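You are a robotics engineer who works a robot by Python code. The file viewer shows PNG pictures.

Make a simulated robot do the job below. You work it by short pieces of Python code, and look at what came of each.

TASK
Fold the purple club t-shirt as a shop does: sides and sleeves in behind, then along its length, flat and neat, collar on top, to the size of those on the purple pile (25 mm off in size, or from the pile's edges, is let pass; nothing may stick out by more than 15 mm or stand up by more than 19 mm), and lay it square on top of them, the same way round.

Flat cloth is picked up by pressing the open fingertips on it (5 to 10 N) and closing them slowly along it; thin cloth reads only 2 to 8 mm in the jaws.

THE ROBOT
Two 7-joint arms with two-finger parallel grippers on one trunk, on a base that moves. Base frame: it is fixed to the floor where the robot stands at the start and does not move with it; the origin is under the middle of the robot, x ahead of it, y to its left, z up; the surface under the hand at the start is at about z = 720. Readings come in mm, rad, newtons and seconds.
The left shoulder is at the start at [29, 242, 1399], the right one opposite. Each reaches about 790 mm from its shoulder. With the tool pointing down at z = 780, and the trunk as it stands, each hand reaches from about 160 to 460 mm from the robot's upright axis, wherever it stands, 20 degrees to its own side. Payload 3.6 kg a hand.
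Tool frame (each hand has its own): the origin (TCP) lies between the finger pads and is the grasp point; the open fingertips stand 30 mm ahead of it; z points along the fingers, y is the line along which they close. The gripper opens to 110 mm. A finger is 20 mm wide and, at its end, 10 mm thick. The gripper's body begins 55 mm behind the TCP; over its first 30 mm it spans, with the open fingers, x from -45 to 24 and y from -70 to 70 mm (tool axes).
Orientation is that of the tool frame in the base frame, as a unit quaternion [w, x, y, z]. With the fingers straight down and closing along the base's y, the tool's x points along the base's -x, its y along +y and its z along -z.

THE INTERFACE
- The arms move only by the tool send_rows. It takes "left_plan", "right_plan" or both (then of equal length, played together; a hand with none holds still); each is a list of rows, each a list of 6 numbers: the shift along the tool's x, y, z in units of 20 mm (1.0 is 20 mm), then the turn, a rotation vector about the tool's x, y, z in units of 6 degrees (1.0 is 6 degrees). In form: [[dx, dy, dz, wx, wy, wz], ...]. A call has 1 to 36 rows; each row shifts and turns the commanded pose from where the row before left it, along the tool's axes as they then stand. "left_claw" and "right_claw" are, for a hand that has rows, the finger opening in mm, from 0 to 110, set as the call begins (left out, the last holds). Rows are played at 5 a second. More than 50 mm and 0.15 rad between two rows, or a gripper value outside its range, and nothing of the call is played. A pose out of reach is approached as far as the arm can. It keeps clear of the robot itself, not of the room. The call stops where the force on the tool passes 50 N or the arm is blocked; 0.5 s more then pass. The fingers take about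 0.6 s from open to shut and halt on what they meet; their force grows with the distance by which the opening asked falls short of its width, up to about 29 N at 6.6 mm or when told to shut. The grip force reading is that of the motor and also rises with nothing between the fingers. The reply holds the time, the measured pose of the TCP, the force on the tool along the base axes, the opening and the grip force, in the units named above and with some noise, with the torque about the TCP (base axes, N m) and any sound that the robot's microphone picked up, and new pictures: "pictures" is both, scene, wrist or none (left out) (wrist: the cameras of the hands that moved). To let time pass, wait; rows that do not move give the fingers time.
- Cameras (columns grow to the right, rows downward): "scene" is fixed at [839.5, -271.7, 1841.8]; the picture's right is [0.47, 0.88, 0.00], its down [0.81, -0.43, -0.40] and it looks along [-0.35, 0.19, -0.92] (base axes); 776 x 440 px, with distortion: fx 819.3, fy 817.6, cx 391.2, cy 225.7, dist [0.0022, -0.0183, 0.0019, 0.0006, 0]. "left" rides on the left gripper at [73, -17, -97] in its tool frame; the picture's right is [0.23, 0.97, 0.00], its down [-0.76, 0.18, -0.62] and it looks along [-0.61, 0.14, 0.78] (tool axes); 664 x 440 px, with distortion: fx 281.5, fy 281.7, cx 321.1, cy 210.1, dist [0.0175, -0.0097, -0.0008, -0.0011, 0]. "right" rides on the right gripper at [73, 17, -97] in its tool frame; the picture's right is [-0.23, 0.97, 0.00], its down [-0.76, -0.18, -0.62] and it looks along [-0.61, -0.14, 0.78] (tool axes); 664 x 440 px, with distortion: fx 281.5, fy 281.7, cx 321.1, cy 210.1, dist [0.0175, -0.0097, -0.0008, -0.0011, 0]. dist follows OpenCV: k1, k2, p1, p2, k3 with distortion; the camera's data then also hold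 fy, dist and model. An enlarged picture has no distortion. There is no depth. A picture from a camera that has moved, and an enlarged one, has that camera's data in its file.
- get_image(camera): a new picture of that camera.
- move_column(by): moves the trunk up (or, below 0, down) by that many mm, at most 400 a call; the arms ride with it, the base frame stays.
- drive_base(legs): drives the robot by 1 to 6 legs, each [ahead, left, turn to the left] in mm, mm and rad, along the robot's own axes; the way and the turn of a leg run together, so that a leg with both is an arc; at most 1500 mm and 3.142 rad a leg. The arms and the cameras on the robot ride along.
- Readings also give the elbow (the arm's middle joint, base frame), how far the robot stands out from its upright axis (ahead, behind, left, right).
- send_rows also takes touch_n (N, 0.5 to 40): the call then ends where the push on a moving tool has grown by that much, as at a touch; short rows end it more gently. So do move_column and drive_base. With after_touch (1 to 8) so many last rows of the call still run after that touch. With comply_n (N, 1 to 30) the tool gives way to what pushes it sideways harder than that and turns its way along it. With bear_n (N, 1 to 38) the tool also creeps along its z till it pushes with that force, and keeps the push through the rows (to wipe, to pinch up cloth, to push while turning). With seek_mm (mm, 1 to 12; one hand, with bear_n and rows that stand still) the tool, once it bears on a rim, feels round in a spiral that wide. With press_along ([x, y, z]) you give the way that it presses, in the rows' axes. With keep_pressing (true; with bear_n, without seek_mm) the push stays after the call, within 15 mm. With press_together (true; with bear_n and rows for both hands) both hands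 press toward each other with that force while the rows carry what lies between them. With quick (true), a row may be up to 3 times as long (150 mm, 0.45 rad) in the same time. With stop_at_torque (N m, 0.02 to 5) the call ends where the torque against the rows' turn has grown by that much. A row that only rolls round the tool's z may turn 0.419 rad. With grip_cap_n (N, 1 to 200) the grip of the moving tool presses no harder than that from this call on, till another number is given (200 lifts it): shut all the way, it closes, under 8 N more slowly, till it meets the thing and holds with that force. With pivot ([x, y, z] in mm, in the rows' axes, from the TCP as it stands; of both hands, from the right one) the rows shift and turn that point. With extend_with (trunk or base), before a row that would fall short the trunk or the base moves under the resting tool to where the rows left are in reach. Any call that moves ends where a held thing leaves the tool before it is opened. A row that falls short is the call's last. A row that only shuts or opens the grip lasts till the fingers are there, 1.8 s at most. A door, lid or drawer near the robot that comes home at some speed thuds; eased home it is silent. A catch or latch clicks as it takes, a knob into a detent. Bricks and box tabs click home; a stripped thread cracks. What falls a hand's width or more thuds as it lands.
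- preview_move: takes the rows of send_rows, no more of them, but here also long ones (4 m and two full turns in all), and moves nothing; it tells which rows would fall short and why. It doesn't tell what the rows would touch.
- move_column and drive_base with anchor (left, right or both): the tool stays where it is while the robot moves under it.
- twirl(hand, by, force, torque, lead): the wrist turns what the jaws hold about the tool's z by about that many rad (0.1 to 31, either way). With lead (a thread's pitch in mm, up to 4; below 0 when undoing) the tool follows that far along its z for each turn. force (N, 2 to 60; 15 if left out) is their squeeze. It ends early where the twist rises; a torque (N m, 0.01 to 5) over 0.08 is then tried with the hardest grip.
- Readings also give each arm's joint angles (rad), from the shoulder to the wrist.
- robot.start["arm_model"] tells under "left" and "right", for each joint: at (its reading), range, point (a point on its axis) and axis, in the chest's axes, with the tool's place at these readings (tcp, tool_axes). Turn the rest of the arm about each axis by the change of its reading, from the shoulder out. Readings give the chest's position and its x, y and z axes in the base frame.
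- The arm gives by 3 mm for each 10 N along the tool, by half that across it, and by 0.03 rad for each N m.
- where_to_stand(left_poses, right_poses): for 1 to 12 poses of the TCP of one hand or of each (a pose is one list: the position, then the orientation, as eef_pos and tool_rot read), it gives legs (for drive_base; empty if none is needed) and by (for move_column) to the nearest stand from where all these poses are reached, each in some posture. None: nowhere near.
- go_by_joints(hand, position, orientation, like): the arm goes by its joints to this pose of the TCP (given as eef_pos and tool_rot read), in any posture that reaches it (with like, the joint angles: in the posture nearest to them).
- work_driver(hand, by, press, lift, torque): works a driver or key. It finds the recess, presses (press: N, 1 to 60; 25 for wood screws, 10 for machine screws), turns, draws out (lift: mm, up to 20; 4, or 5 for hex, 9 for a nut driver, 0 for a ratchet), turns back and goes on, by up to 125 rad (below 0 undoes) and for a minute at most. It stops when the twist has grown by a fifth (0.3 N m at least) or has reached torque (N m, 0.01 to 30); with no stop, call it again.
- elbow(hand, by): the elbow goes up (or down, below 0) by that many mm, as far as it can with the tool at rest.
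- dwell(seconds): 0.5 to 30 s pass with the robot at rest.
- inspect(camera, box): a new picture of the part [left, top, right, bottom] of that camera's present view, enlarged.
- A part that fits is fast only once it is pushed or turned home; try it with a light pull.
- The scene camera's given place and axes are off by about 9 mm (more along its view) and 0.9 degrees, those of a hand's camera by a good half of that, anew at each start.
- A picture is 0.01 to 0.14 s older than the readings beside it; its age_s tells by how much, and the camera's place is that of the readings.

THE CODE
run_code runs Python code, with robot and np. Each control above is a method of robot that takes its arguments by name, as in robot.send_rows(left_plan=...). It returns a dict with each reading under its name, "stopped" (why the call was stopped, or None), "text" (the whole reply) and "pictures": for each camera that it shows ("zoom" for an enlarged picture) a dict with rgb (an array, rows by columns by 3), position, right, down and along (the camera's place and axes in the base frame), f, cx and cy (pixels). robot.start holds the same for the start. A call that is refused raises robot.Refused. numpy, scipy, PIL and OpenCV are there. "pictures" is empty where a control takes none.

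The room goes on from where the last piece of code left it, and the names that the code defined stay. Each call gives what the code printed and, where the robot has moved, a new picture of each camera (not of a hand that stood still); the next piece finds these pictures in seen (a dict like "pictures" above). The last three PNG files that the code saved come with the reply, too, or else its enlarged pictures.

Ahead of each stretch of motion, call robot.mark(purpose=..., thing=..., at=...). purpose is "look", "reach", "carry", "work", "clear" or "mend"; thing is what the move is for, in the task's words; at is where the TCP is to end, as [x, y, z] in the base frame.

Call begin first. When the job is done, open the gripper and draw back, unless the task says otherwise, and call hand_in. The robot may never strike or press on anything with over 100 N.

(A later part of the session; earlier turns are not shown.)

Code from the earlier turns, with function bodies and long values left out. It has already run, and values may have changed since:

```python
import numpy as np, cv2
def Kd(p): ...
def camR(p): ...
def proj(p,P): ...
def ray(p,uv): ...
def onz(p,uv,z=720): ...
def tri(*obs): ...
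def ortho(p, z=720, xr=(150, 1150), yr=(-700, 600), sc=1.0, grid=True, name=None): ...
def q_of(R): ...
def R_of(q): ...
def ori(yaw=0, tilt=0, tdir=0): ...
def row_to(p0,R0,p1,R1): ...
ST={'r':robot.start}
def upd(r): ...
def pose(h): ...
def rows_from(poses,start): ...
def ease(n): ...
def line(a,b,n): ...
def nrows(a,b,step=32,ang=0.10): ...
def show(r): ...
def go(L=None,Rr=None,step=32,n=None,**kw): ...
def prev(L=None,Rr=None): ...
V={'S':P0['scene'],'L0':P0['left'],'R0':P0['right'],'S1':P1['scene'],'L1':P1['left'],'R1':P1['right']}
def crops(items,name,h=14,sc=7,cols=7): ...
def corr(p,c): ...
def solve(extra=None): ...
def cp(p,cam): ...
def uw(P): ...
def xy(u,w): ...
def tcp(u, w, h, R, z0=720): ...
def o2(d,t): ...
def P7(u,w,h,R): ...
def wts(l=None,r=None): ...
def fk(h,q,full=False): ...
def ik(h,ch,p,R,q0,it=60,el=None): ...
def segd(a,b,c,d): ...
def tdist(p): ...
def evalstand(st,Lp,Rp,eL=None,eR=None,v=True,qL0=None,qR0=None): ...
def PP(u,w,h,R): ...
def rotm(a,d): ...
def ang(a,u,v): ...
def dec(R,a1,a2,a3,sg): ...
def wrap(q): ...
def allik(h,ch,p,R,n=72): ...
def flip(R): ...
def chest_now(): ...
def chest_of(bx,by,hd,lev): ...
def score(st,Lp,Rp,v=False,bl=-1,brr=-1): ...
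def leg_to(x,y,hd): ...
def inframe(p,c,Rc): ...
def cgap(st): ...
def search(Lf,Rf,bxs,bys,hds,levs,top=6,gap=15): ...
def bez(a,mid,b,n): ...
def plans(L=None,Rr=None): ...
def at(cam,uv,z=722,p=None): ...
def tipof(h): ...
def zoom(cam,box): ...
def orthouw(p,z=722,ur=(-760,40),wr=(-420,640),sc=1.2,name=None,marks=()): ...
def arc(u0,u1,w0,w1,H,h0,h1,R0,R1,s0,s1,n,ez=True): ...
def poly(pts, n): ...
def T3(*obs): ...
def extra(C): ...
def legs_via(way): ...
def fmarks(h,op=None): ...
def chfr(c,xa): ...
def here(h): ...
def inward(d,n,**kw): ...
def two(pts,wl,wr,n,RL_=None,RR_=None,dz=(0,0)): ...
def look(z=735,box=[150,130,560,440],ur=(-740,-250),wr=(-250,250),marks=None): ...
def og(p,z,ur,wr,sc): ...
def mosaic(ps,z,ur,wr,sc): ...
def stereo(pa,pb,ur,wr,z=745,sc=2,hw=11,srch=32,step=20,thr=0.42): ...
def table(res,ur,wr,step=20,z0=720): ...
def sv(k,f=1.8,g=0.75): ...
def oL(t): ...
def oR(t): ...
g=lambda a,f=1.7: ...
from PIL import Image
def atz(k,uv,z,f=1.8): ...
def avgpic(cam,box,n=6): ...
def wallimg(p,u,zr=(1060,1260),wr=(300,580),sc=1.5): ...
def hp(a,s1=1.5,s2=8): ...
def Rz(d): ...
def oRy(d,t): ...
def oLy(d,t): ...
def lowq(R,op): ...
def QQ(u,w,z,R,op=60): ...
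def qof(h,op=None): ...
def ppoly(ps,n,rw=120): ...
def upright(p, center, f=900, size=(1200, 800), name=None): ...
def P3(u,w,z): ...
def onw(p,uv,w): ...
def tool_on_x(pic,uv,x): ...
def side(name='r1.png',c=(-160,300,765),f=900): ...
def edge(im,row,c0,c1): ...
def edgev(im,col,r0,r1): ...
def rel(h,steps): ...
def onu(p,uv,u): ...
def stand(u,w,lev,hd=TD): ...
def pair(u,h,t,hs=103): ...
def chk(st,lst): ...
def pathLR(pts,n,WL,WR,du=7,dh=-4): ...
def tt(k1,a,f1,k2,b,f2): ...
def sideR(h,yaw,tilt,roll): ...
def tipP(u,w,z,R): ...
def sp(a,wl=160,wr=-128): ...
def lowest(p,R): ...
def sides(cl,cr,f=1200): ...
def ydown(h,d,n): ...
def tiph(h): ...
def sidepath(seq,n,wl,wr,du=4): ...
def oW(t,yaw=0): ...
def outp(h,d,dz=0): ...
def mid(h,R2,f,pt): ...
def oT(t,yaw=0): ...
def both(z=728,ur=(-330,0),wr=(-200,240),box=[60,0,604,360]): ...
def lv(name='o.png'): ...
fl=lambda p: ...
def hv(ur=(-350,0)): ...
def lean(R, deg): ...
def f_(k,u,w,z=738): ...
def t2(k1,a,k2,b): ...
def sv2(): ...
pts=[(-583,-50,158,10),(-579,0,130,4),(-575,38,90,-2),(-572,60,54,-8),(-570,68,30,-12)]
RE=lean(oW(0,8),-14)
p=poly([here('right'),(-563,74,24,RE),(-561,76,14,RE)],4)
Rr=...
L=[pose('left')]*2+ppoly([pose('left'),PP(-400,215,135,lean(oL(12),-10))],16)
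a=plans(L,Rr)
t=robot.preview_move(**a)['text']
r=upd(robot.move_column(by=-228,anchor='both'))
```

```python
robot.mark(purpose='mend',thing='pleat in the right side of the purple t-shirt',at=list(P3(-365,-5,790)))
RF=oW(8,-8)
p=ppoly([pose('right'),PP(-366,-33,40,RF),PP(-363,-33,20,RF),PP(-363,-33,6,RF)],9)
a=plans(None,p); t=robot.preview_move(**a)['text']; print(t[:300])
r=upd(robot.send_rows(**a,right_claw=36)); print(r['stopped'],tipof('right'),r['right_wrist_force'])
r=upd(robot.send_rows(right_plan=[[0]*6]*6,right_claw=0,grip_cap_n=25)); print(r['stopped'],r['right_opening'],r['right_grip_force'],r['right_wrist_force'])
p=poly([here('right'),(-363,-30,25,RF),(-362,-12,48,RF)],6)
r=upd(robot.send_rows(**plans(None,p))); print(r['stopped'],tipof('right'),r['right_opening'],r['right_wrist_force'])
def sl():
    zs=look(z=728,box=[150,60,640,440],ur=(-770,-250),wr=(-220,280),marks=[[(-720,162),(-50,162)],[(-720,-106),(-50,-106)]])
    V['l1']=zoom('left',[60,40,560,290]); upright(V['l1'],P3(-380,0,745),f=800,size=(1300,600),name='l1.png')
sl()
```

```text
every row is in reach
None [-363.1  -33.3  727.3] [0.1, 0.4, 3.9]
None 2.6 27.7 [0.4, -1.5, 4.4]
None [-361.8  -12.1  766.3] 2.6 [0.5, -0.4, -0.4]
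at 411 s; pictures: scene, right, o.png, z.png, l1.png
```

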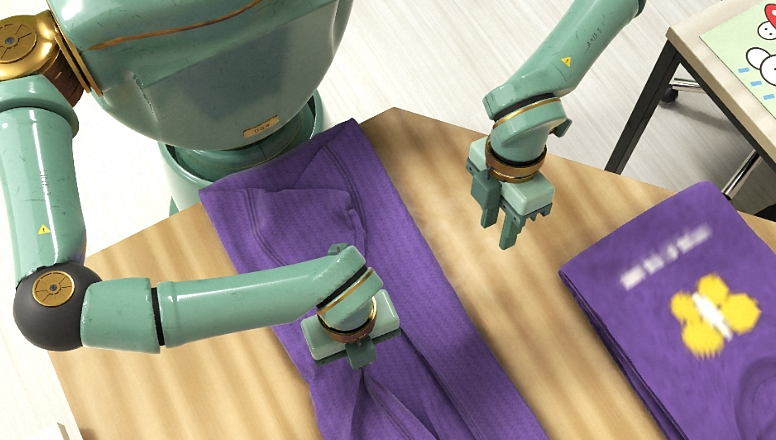

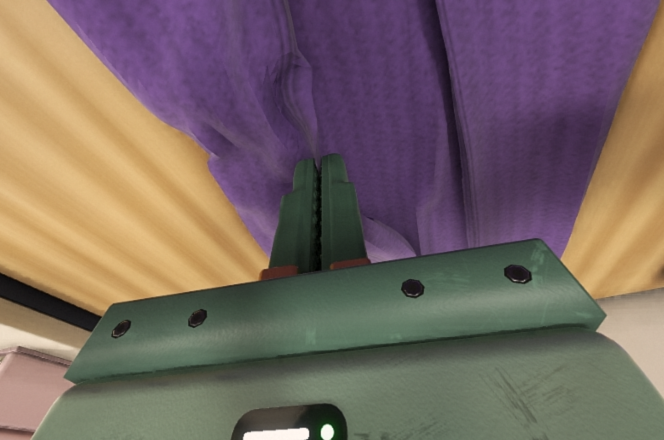

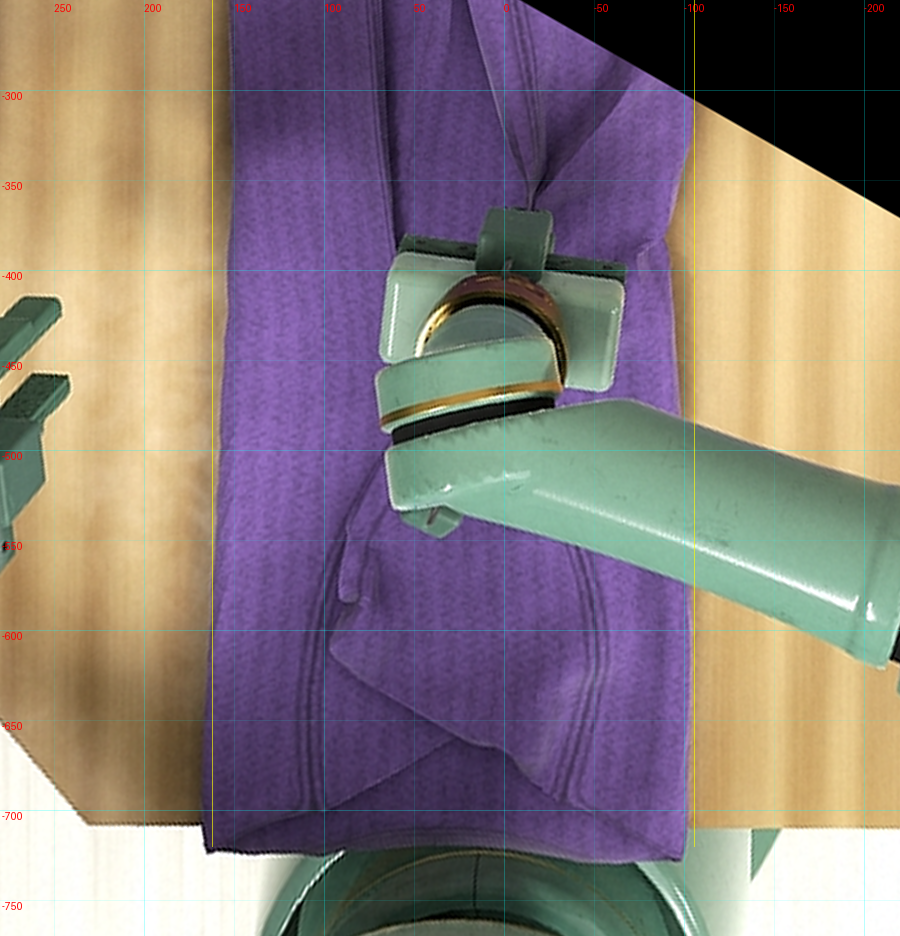

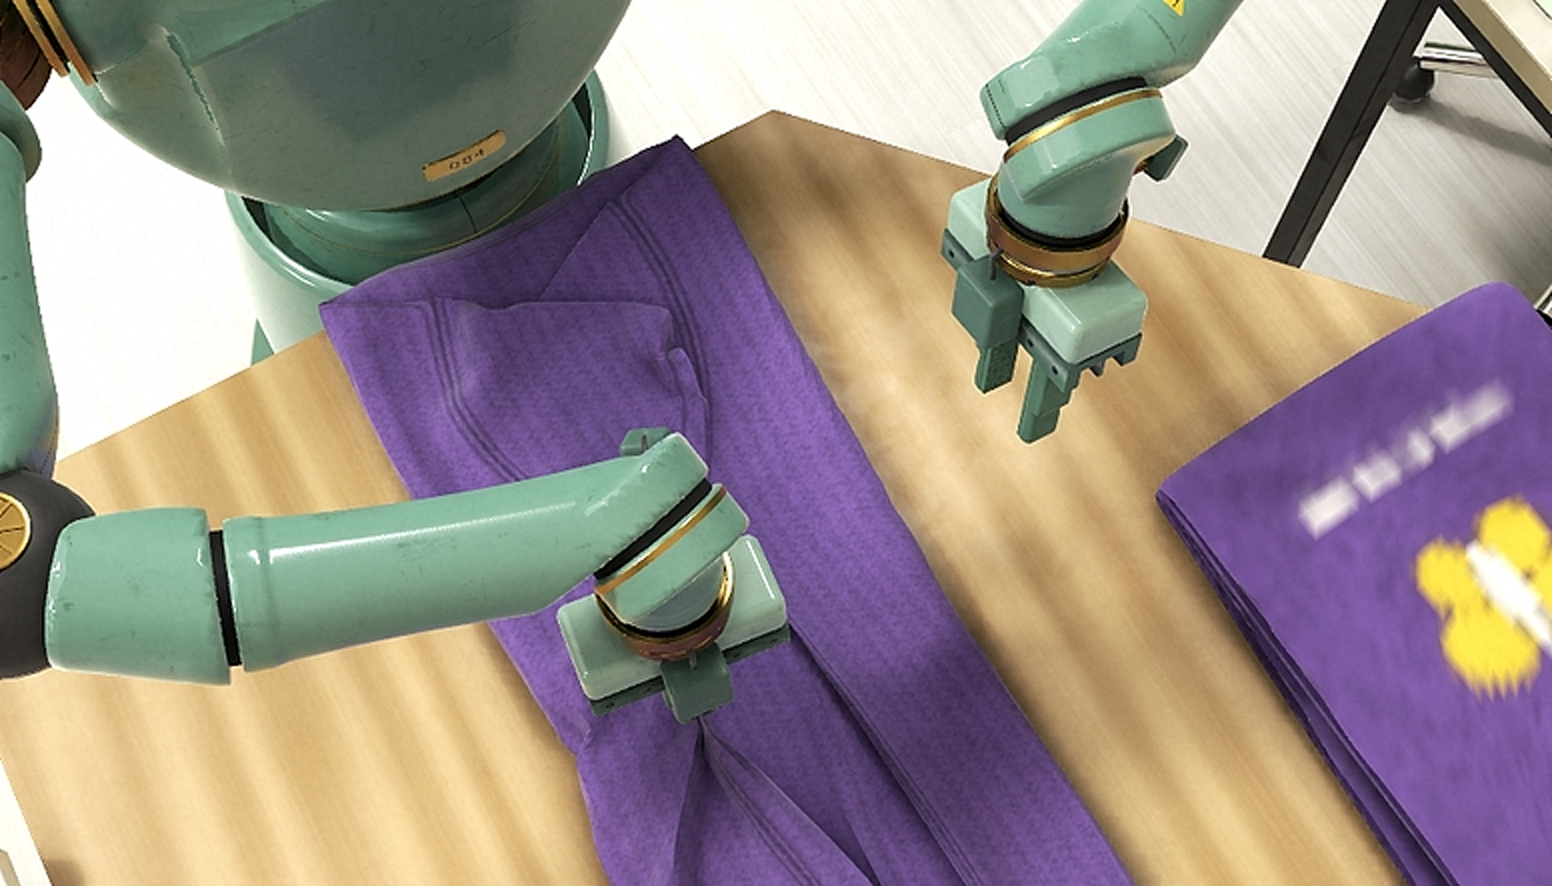

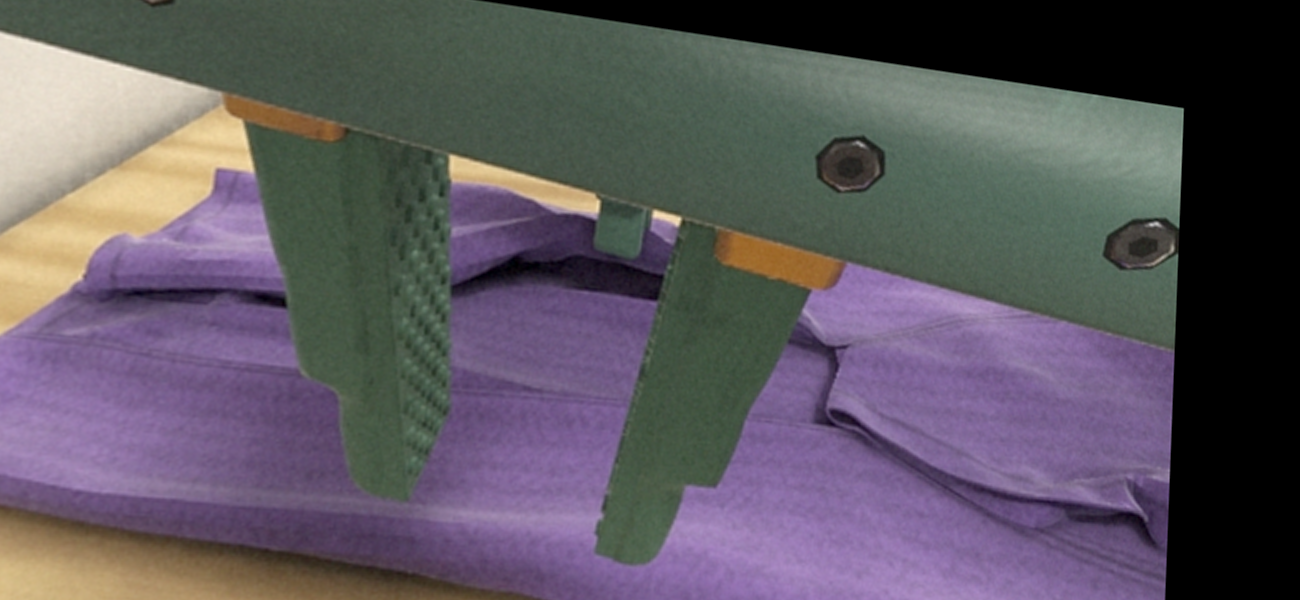

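```python
robot.mark(purpose='mend',thing='right side of the purple t-shirt, laid flat',at=list(P3(-362,-24,762)))
p=poly([here('right'),(-362,-40,48,RF),(-362,-34,28,RF),(-362,-22,11,RF)],8)
r=upd(robot.send_rows(**plans(None,p))); print(r['stopped'],tipof('right'),r['right_opening'],r['right_wrist_force'])
robot.mark(purpose='clear',thing='right side of the purple t-shirt',at=list(P3(-230,-60,830)))
Rr=[pose('right')]*2+ppoly([pose('right'),PP(-362,-12,20,RF),PP(-355,-8,50,RF),PP(-230,-70,100,oW(25,0))],14)
a=plans(None,Rr); t=robot.preview_move(**a)['text']; print(t[:300])
r=upd(robot.send_rows(**a,right_claw=24)); print(r['stopped'],tipof('right'))
sl()
```

```text
None [-362.5  -22.3  731.3] 2.6 [0.4, -0.2, 0.1]
every row is in reach
None [-229.9  -70.1  819.7]
at 417 s; pictures: scene, right, o.png, z.png, l1.png
```

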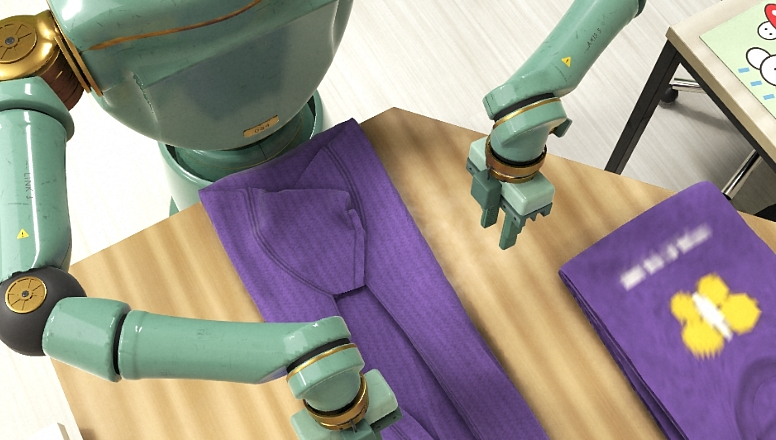

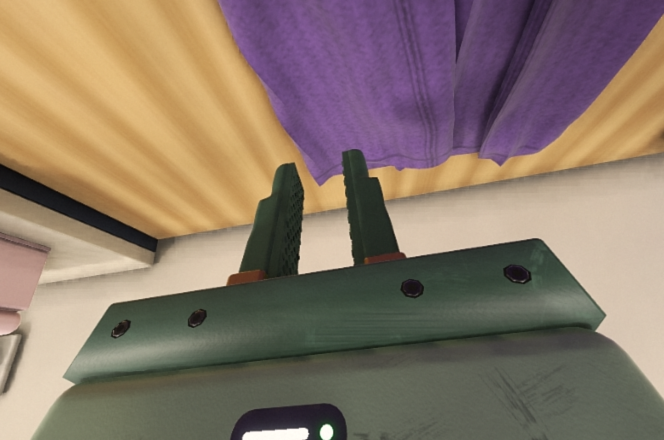

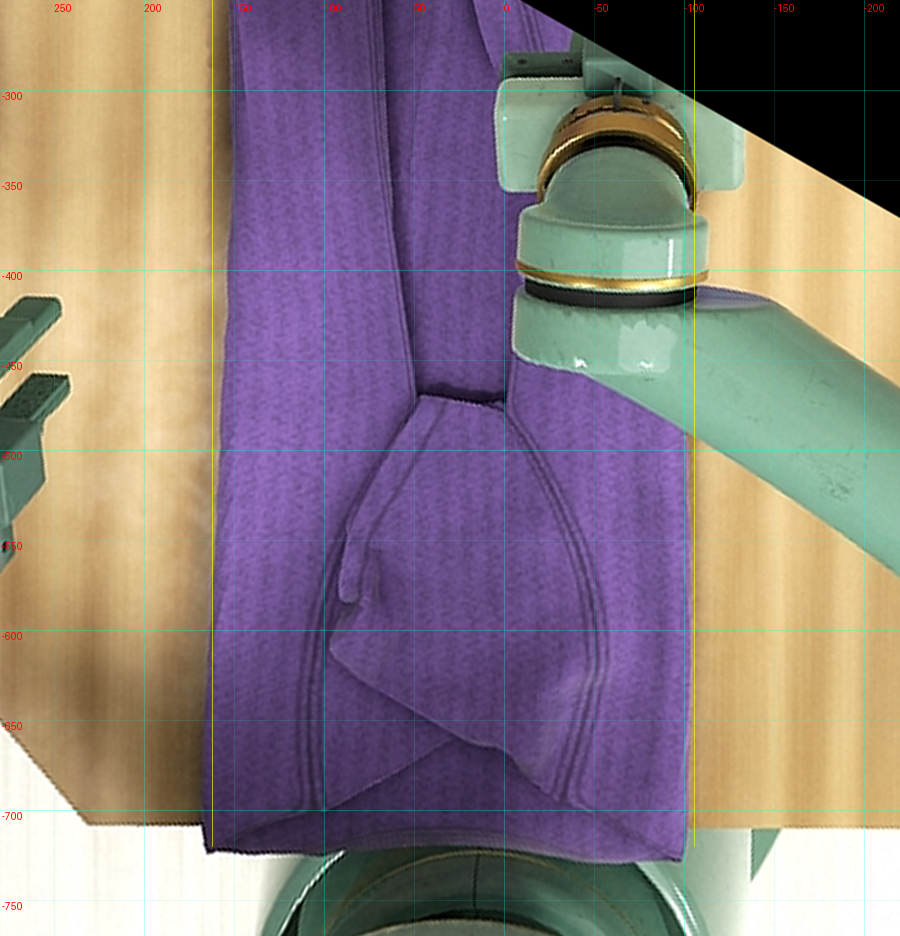

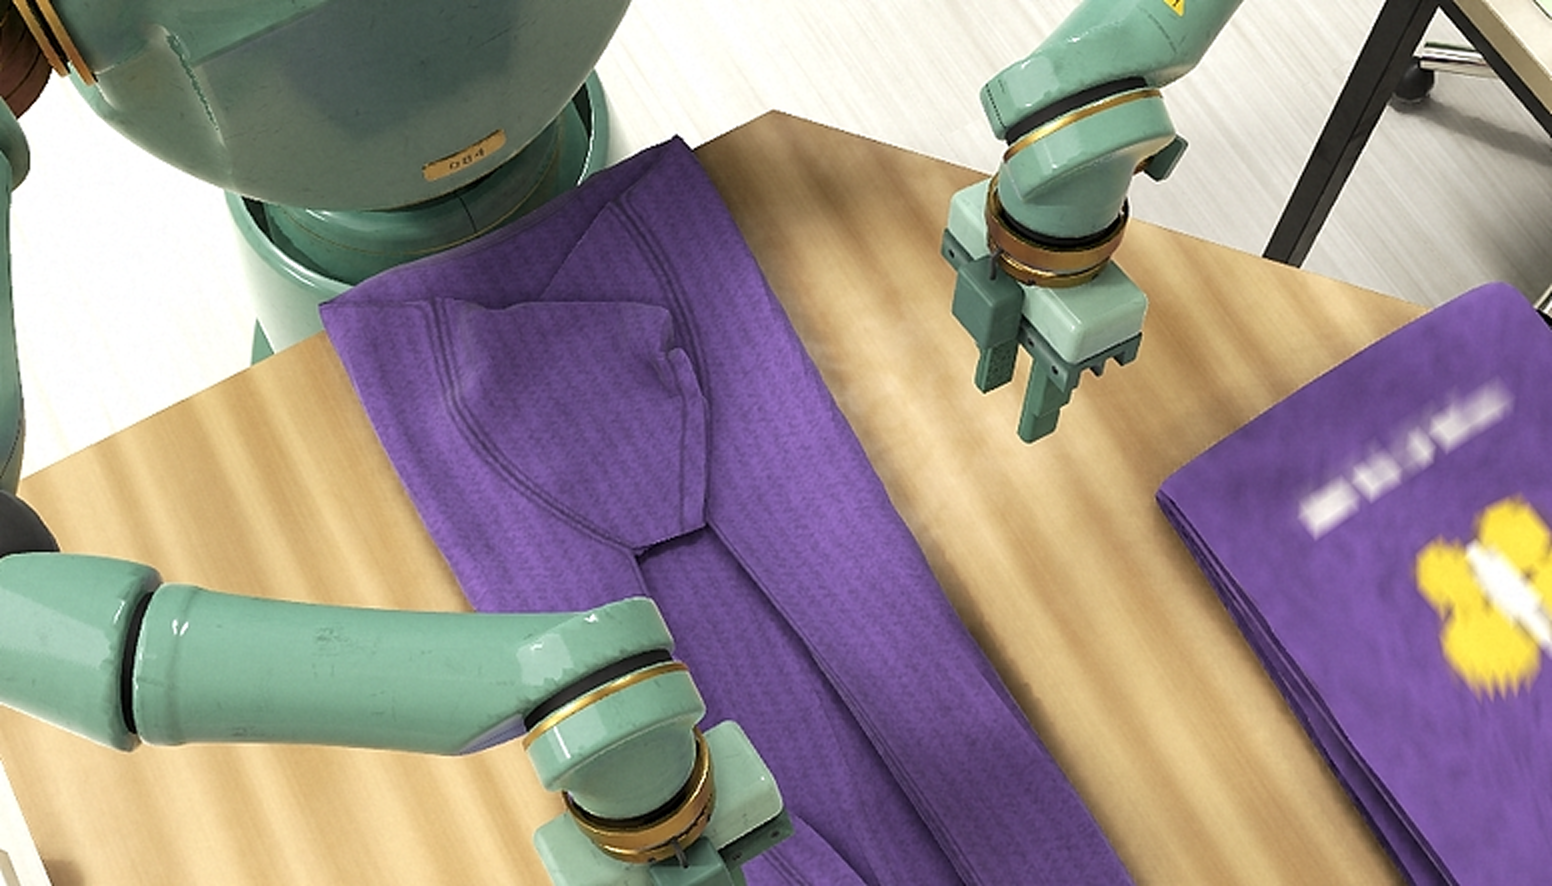

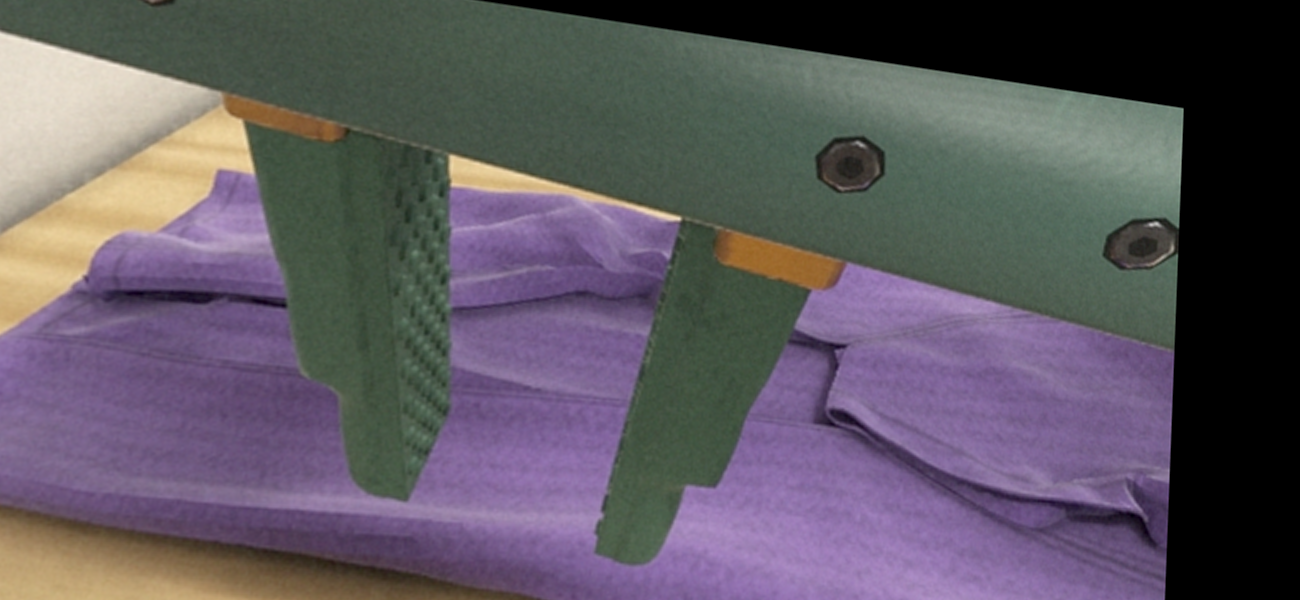

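```python
def curst():
    r=ST['r']; b=r['robot x, y, heading']; return (b[0],b[1],np.degrees(b[2]),r['chest position'][2]-1399.2)
st=curst(); print(st)
WL,WR=110,-28
for u in (-115,-140,-170,-200,-230,-245,-260,-275):
    o=[]
    for t in range(0,60,3):
        s=score(st,[QQ(u,WL,724,oL(t),36)],[QQ(u+5,WR,725,oR(t),36)],bl=0,brr=0)
        if s>0.05: o.append(t)
    print(u,o[:1],o[-1:])
print(score(st,[QQ(-115,WL,724,oL(45),36),QQ(-270,WL,724,oL(0),36)],[QQ(-110,WR,725,oR(45),36),QQ(-265,WR,725,oR(0),36)],v=True,bl=0,brr=0))
V['r1']=avgpic('right',[130,0,560,285],3); V['r1']['rgb']=V['r1']['rgb'].astype(np.uint8); Image.fromarray(cv2.resize(V['r1']['rgb'][::-1,::-1].copy(),None,fx=1.8,fy=1.8)).save('r1.png')
orthouw(V['r1'],z=728,ur=(-330,0),wr=(-160,200),sc=2.2,name='o.png',marks=fmarks('right'));
```

```text
(-5.5, -174.4, np.float64(2.6929016371148693), -368.29999999999995)
-115 [45] [57]
-140 [36] [57]
-170 [27] [57]
-200 [21] [57]
-230 [12] [57]
-245 [9] [57]
-260 [3] [57]
-275 [0] [57]
  L ext 596 [ 1.7 -0.1 -1.6  0.5  1.1 -0.9 -0.5] [419.  43. 957.] | R ext 600 [ 1.7 -0.1 -1.6  0.4  1.2 -0.9 -0.6] [ 433. -331.  958.] | arms 138 trunk 371
  L ext 543 [ 1.8  0.2 -1.7  1.1  2.1 -1.6 -0.2] [423. 120. 999.] | R ext 601 [ 1.8 -0.1 -1.6  0.4  2.1 -1.7 -0.6] [ 437. -328.  984.] | arms 151 trunk 369
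0.06528752189951016
at 417 s; pictures: r1.png, o.png
```

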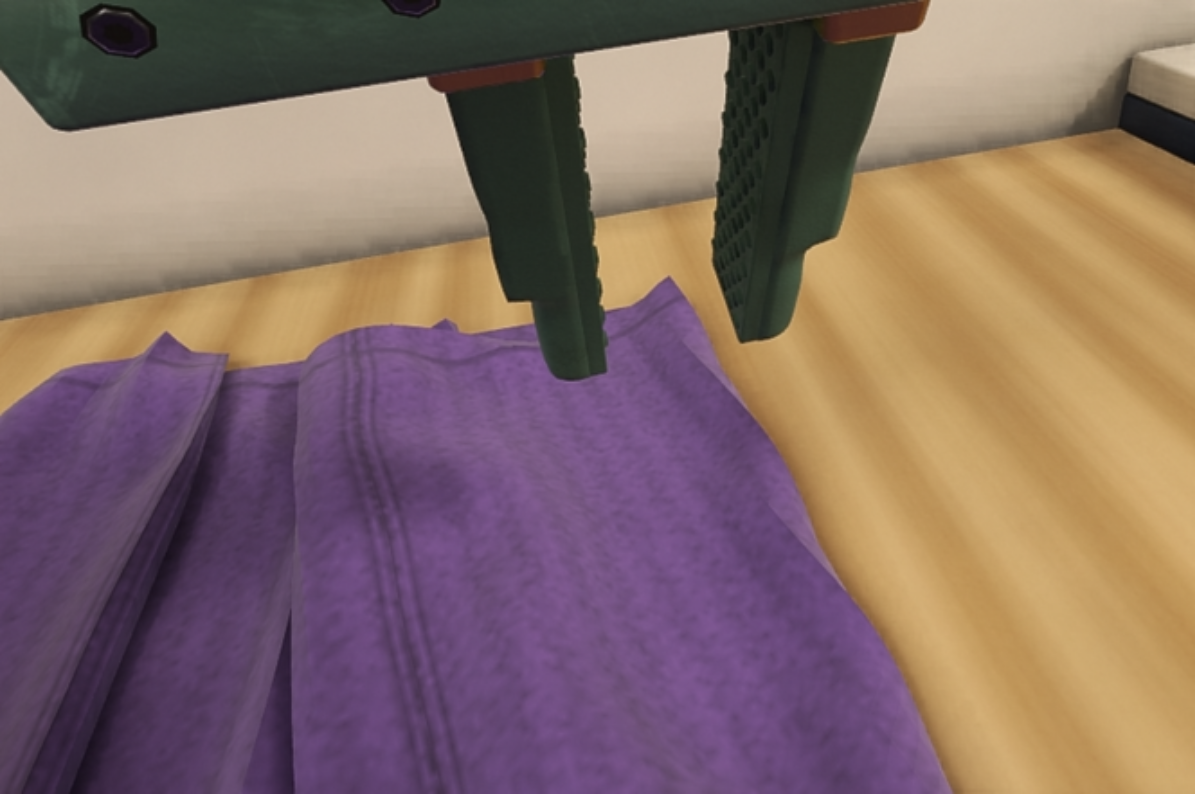

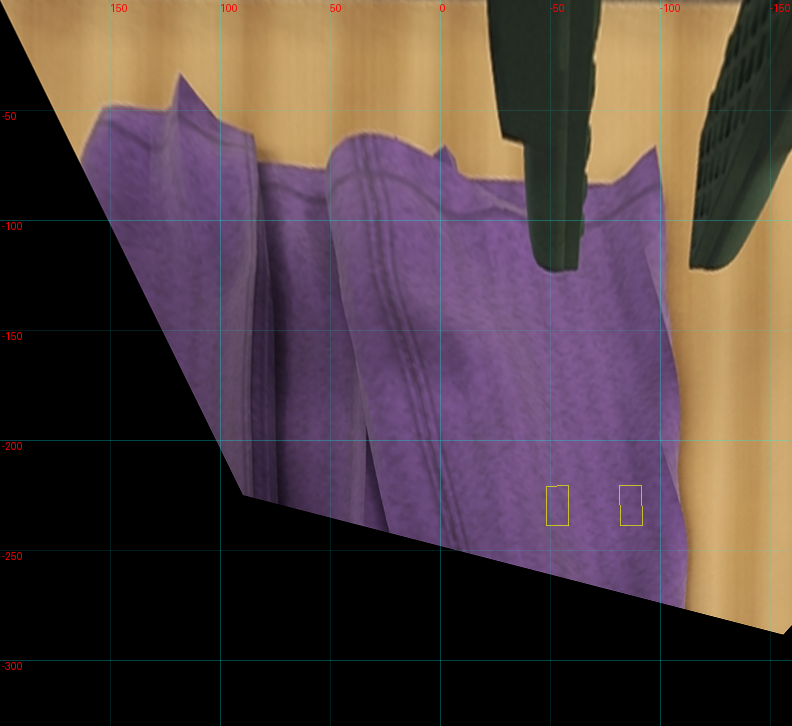

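```python
robot.mark(purpose='reach',thing='hem of the purple t-shirt',at=list(P3(-135,40,790)))
WL,WR=112,-32
L=ppoly([pose('left'),QQ(-200,140,820,oL(34),38),QQ(-132,WL,762,oL(43),38)],16)
Rr=ppoly([pose('right'),QQ(-170,-55,800,oRy(-40,36),38),QQ(-134,WR,762,oR(43),38)],16)
a=plans(L,Rr); t=robot.preview_move(**a)['text']; print(t[:400], np.abs(np.array(a['right_plan'])[:,3:]).max())
if 'every row is in reach' in t:
    r=upd(robot.send_rows(**a,left_claw=38,right_claw=38)); print(r['stopped'],qof('left'),qof('right'))
    both(z=727,ur=(-260,0),wr=(-150,210))
```

```text
every row is in reach 1.1821541899270123
None [-132.   112.7  762. ] [-132.9  -31.8  763. ]
at 420 s; pictures: scene, right, left, l1.png, r1.png, o.png
```

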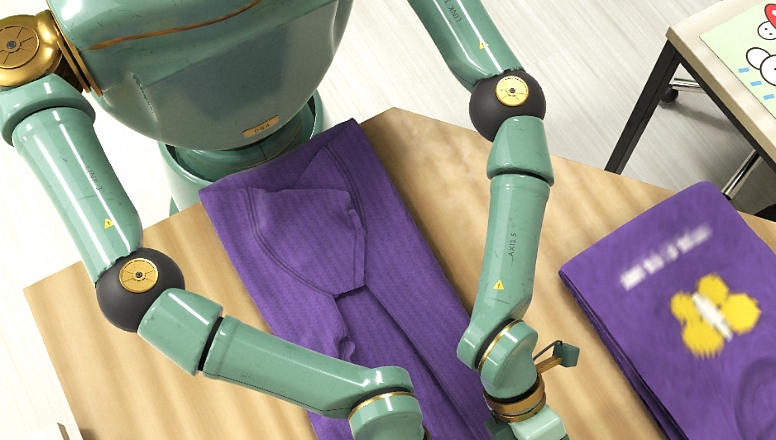

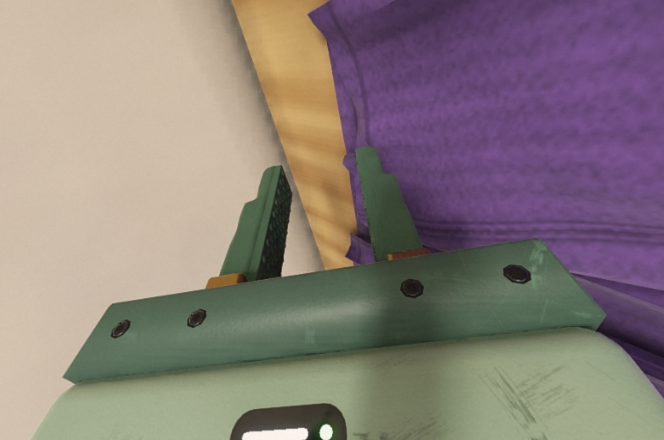

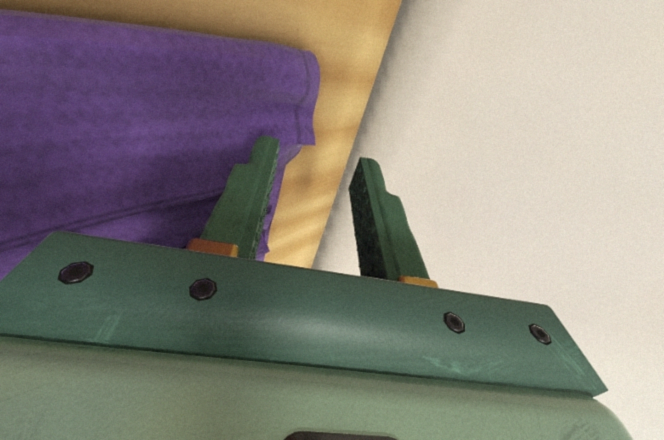

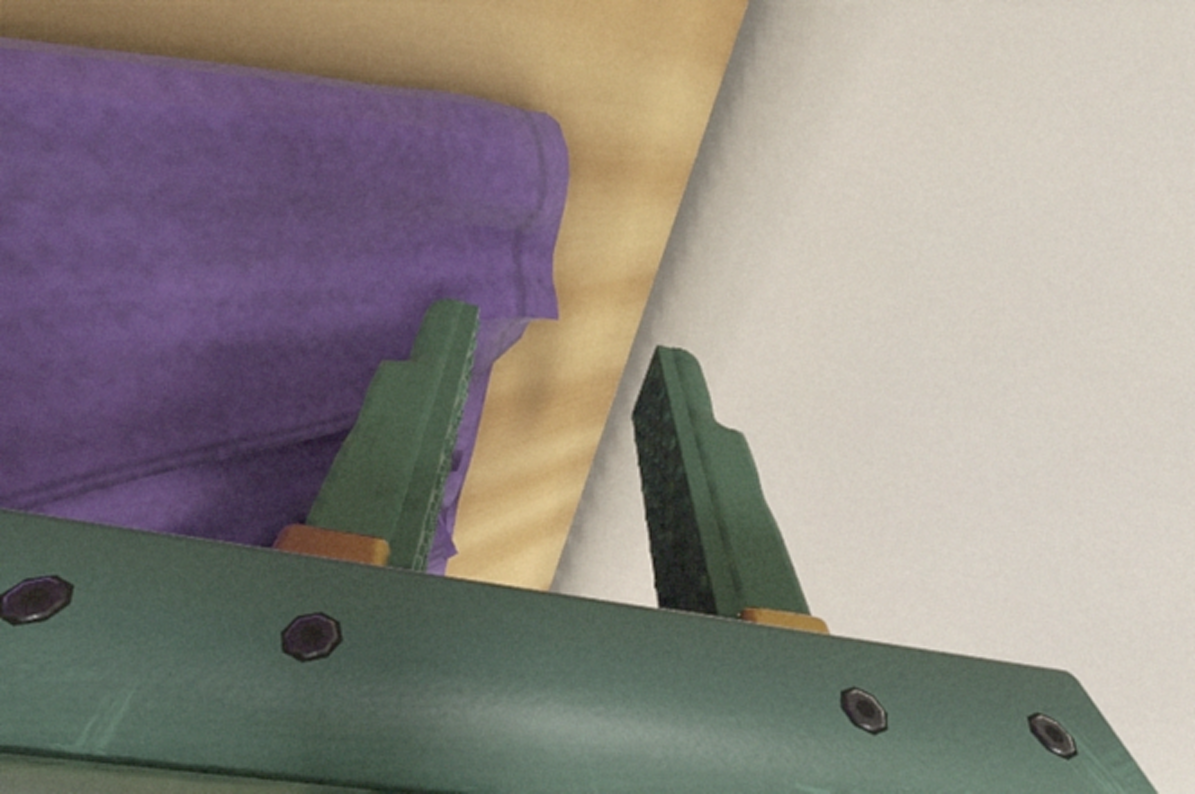

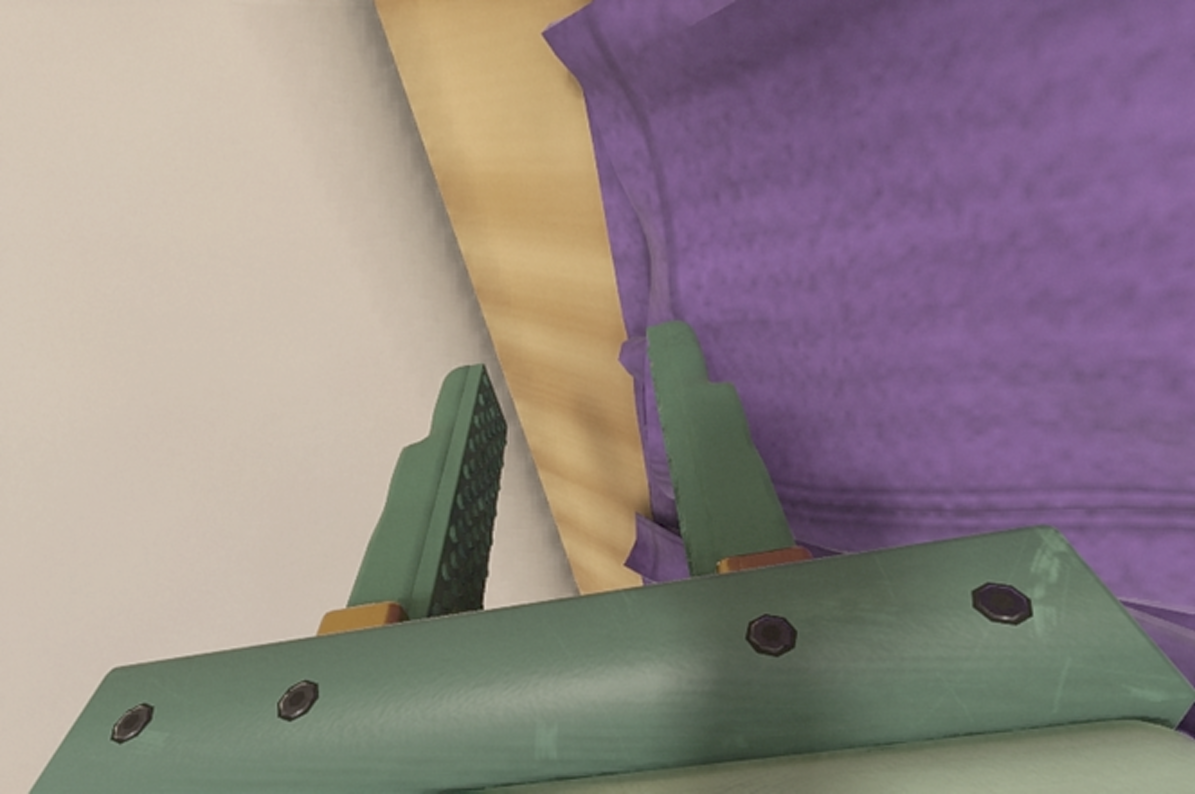

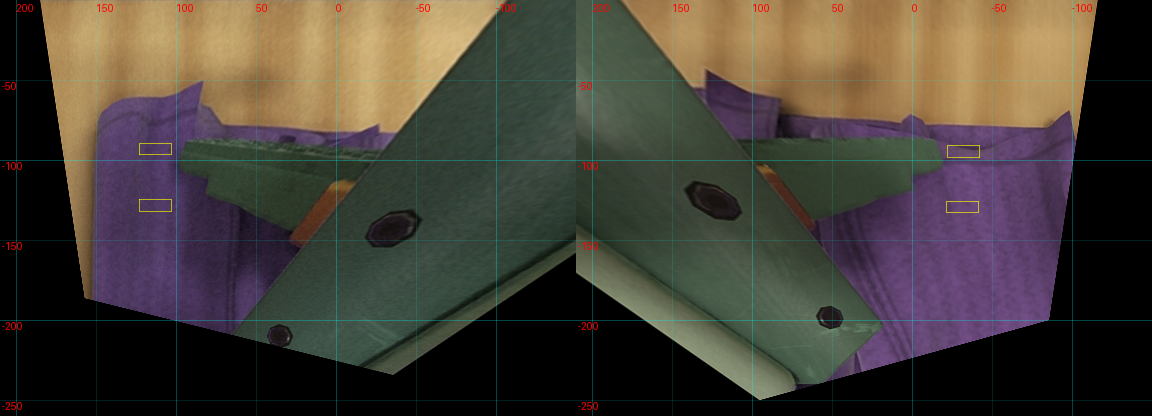

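```python
robot.mark(purpose='work',thing='hem of the purple t-shirt, drawn within reach',at=list(P3(-246,40,753)))
a=plans(line(pose('left'),QQ(-131,WL,731,oL(43),38),4),line(pose('right'),QQ(-134,WR,733,oR(43),38),4))
r=upd(robot.send_rows(**a)); print(r['stopped'],qof('left'),qof('right'))
r=upd(robot.send_rows(left_plan=rel('left',[(0,0,-2)]*6),right_plan=rel('right',[(0,0,-2)]*6),touch_n=2.0)); print(r['stopped'],qof('left'),qof('right'),r['left_wrist_force'],r['right_wrist_force'])
zl,zr=qof('left')[2],qof('right')[2]
ul,ur_=qof('left')[0],qof('right')[0]
E=np.array(ease(18))
L=[QQ(ul+(-272-ul)*e,WL,zl,oL(43*(1-e)),38) for e in E]; Rr=[QQ(ur_+(-275-ur_)*e,WR,zr,oR(43*(1-e)),38) for e in E]
a=plans(L,Rr); print(robot.preview_move(**a)['text'][:400])
print([round(score(curst(),[L[i]],[Rr[i]],bl=0,brr=0),2) for i in range(0,18,2)])
```

```text
None [-131.2  112.2  731. ] [-134.1  -32.2  732.5]
stopped in row 6 (left hand): the force on the tool changed by as much as was asked; the commanded pose now lies on the row's line, as far along as the tool got [-130.9  112.4  723.5] [-133.9  -32.1  725.2] [0.1, 0.4, 1.7] [-0.5, -0.1, 1.7]
every row is in reach
[0.2, 0.2, 0.2, 0.2, 0.2, 0.2, 0.2, 0.2, 0.2]
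at 423 s; pictures: scene, right, left
```

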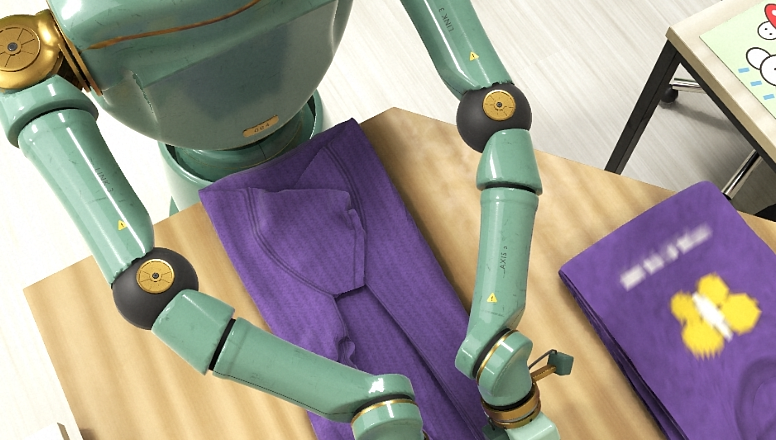

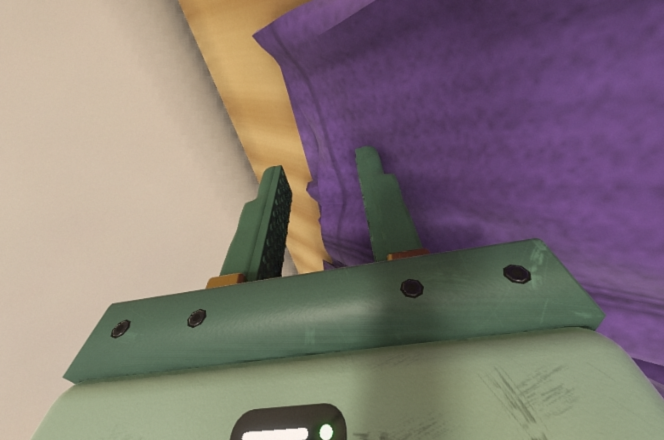

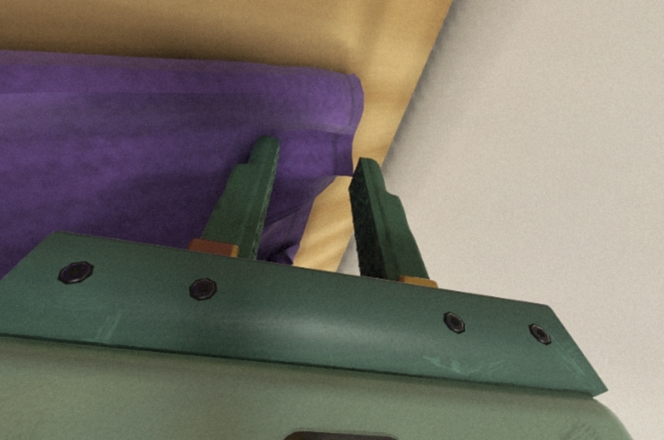

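```python
L=[QQ(ul+(-272-ul)*e,WL,zl+1.5*e,oL(43*(1-e)),38) for e in E]; Rr=[QQ(ur_+(-275-ur_)*e,WR,zr+1.5*e,oR(43*(1-e)),38) for e in E]
r=upd(robot.send_rows(**plans(L,Rr),bear_n=3)); print(r['stopped'],tiph('left'),tiph('right'),r['left_wrist_force'],r['right_wrist_force'])
both(z=727,ur=(-400,-150),wr=(-150,210))
```

```text
Traceback (most recent call last):
  File "code191", line 2, in <module>
    r=upd(robot.send_rows(**plans(L,Rr),bear_n=3)); print(r['stopped'],tiph('left'),tiph('right'),r['left_wrist_force'],r['right_wrist_force'])
          ~~~~~~~~~~~~~~~^^^^^^^^^^^^^^^^^^^^^^^^
Refused: row 18 steps farther than a row can; nothing moved
at 423 s; pictures: scene
```

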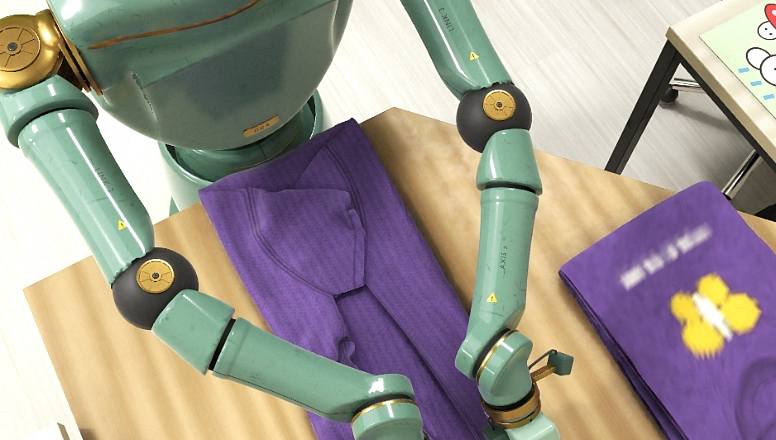

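```python
L=[QQ(ul+(-272-ul)*e,WL,zl+1.5*e,oL(42.7*(1-e)+0.3),38) for e in E]; Rr=[QQ(ur_+(-275-ur_)*e,WR,zr+1.5*e,oR(42.7*(1-e)+0.3),38) for e in E]
a=plans(L,Rr); print(np.abs(np.array(a['left_plan'])).max(0).round(2),np.abs(np.array(a['right_plan'])).max(0).round(2)); t=robot.preview_move(**a)['text']; print(t[:300])
if 'every row is in reach' in t:
    r=upd(robot.send_rows(**a,bear_n=3)); print(r['stopped'],tiph('left'),tiph('right'),r['left_wrist_force'],r['right_wrist_force'])
    both(z=727,ur=(-400,-150),wr=(-150,210))
```

```text
[0.03 0.38 0.18 0.49 0.02 0.02] [0.   0.38 0.18 0.49 0.06 0.01]
every row is in reach
None [-239.1  110.5  724.8] [-241.7  -32.3  724.2] [1.5, 0.7, 3.4] [1.5, 0.4, 2.6]
at 428 s; pictures: scene, right, left, l1.png, r1.png, o.png
```

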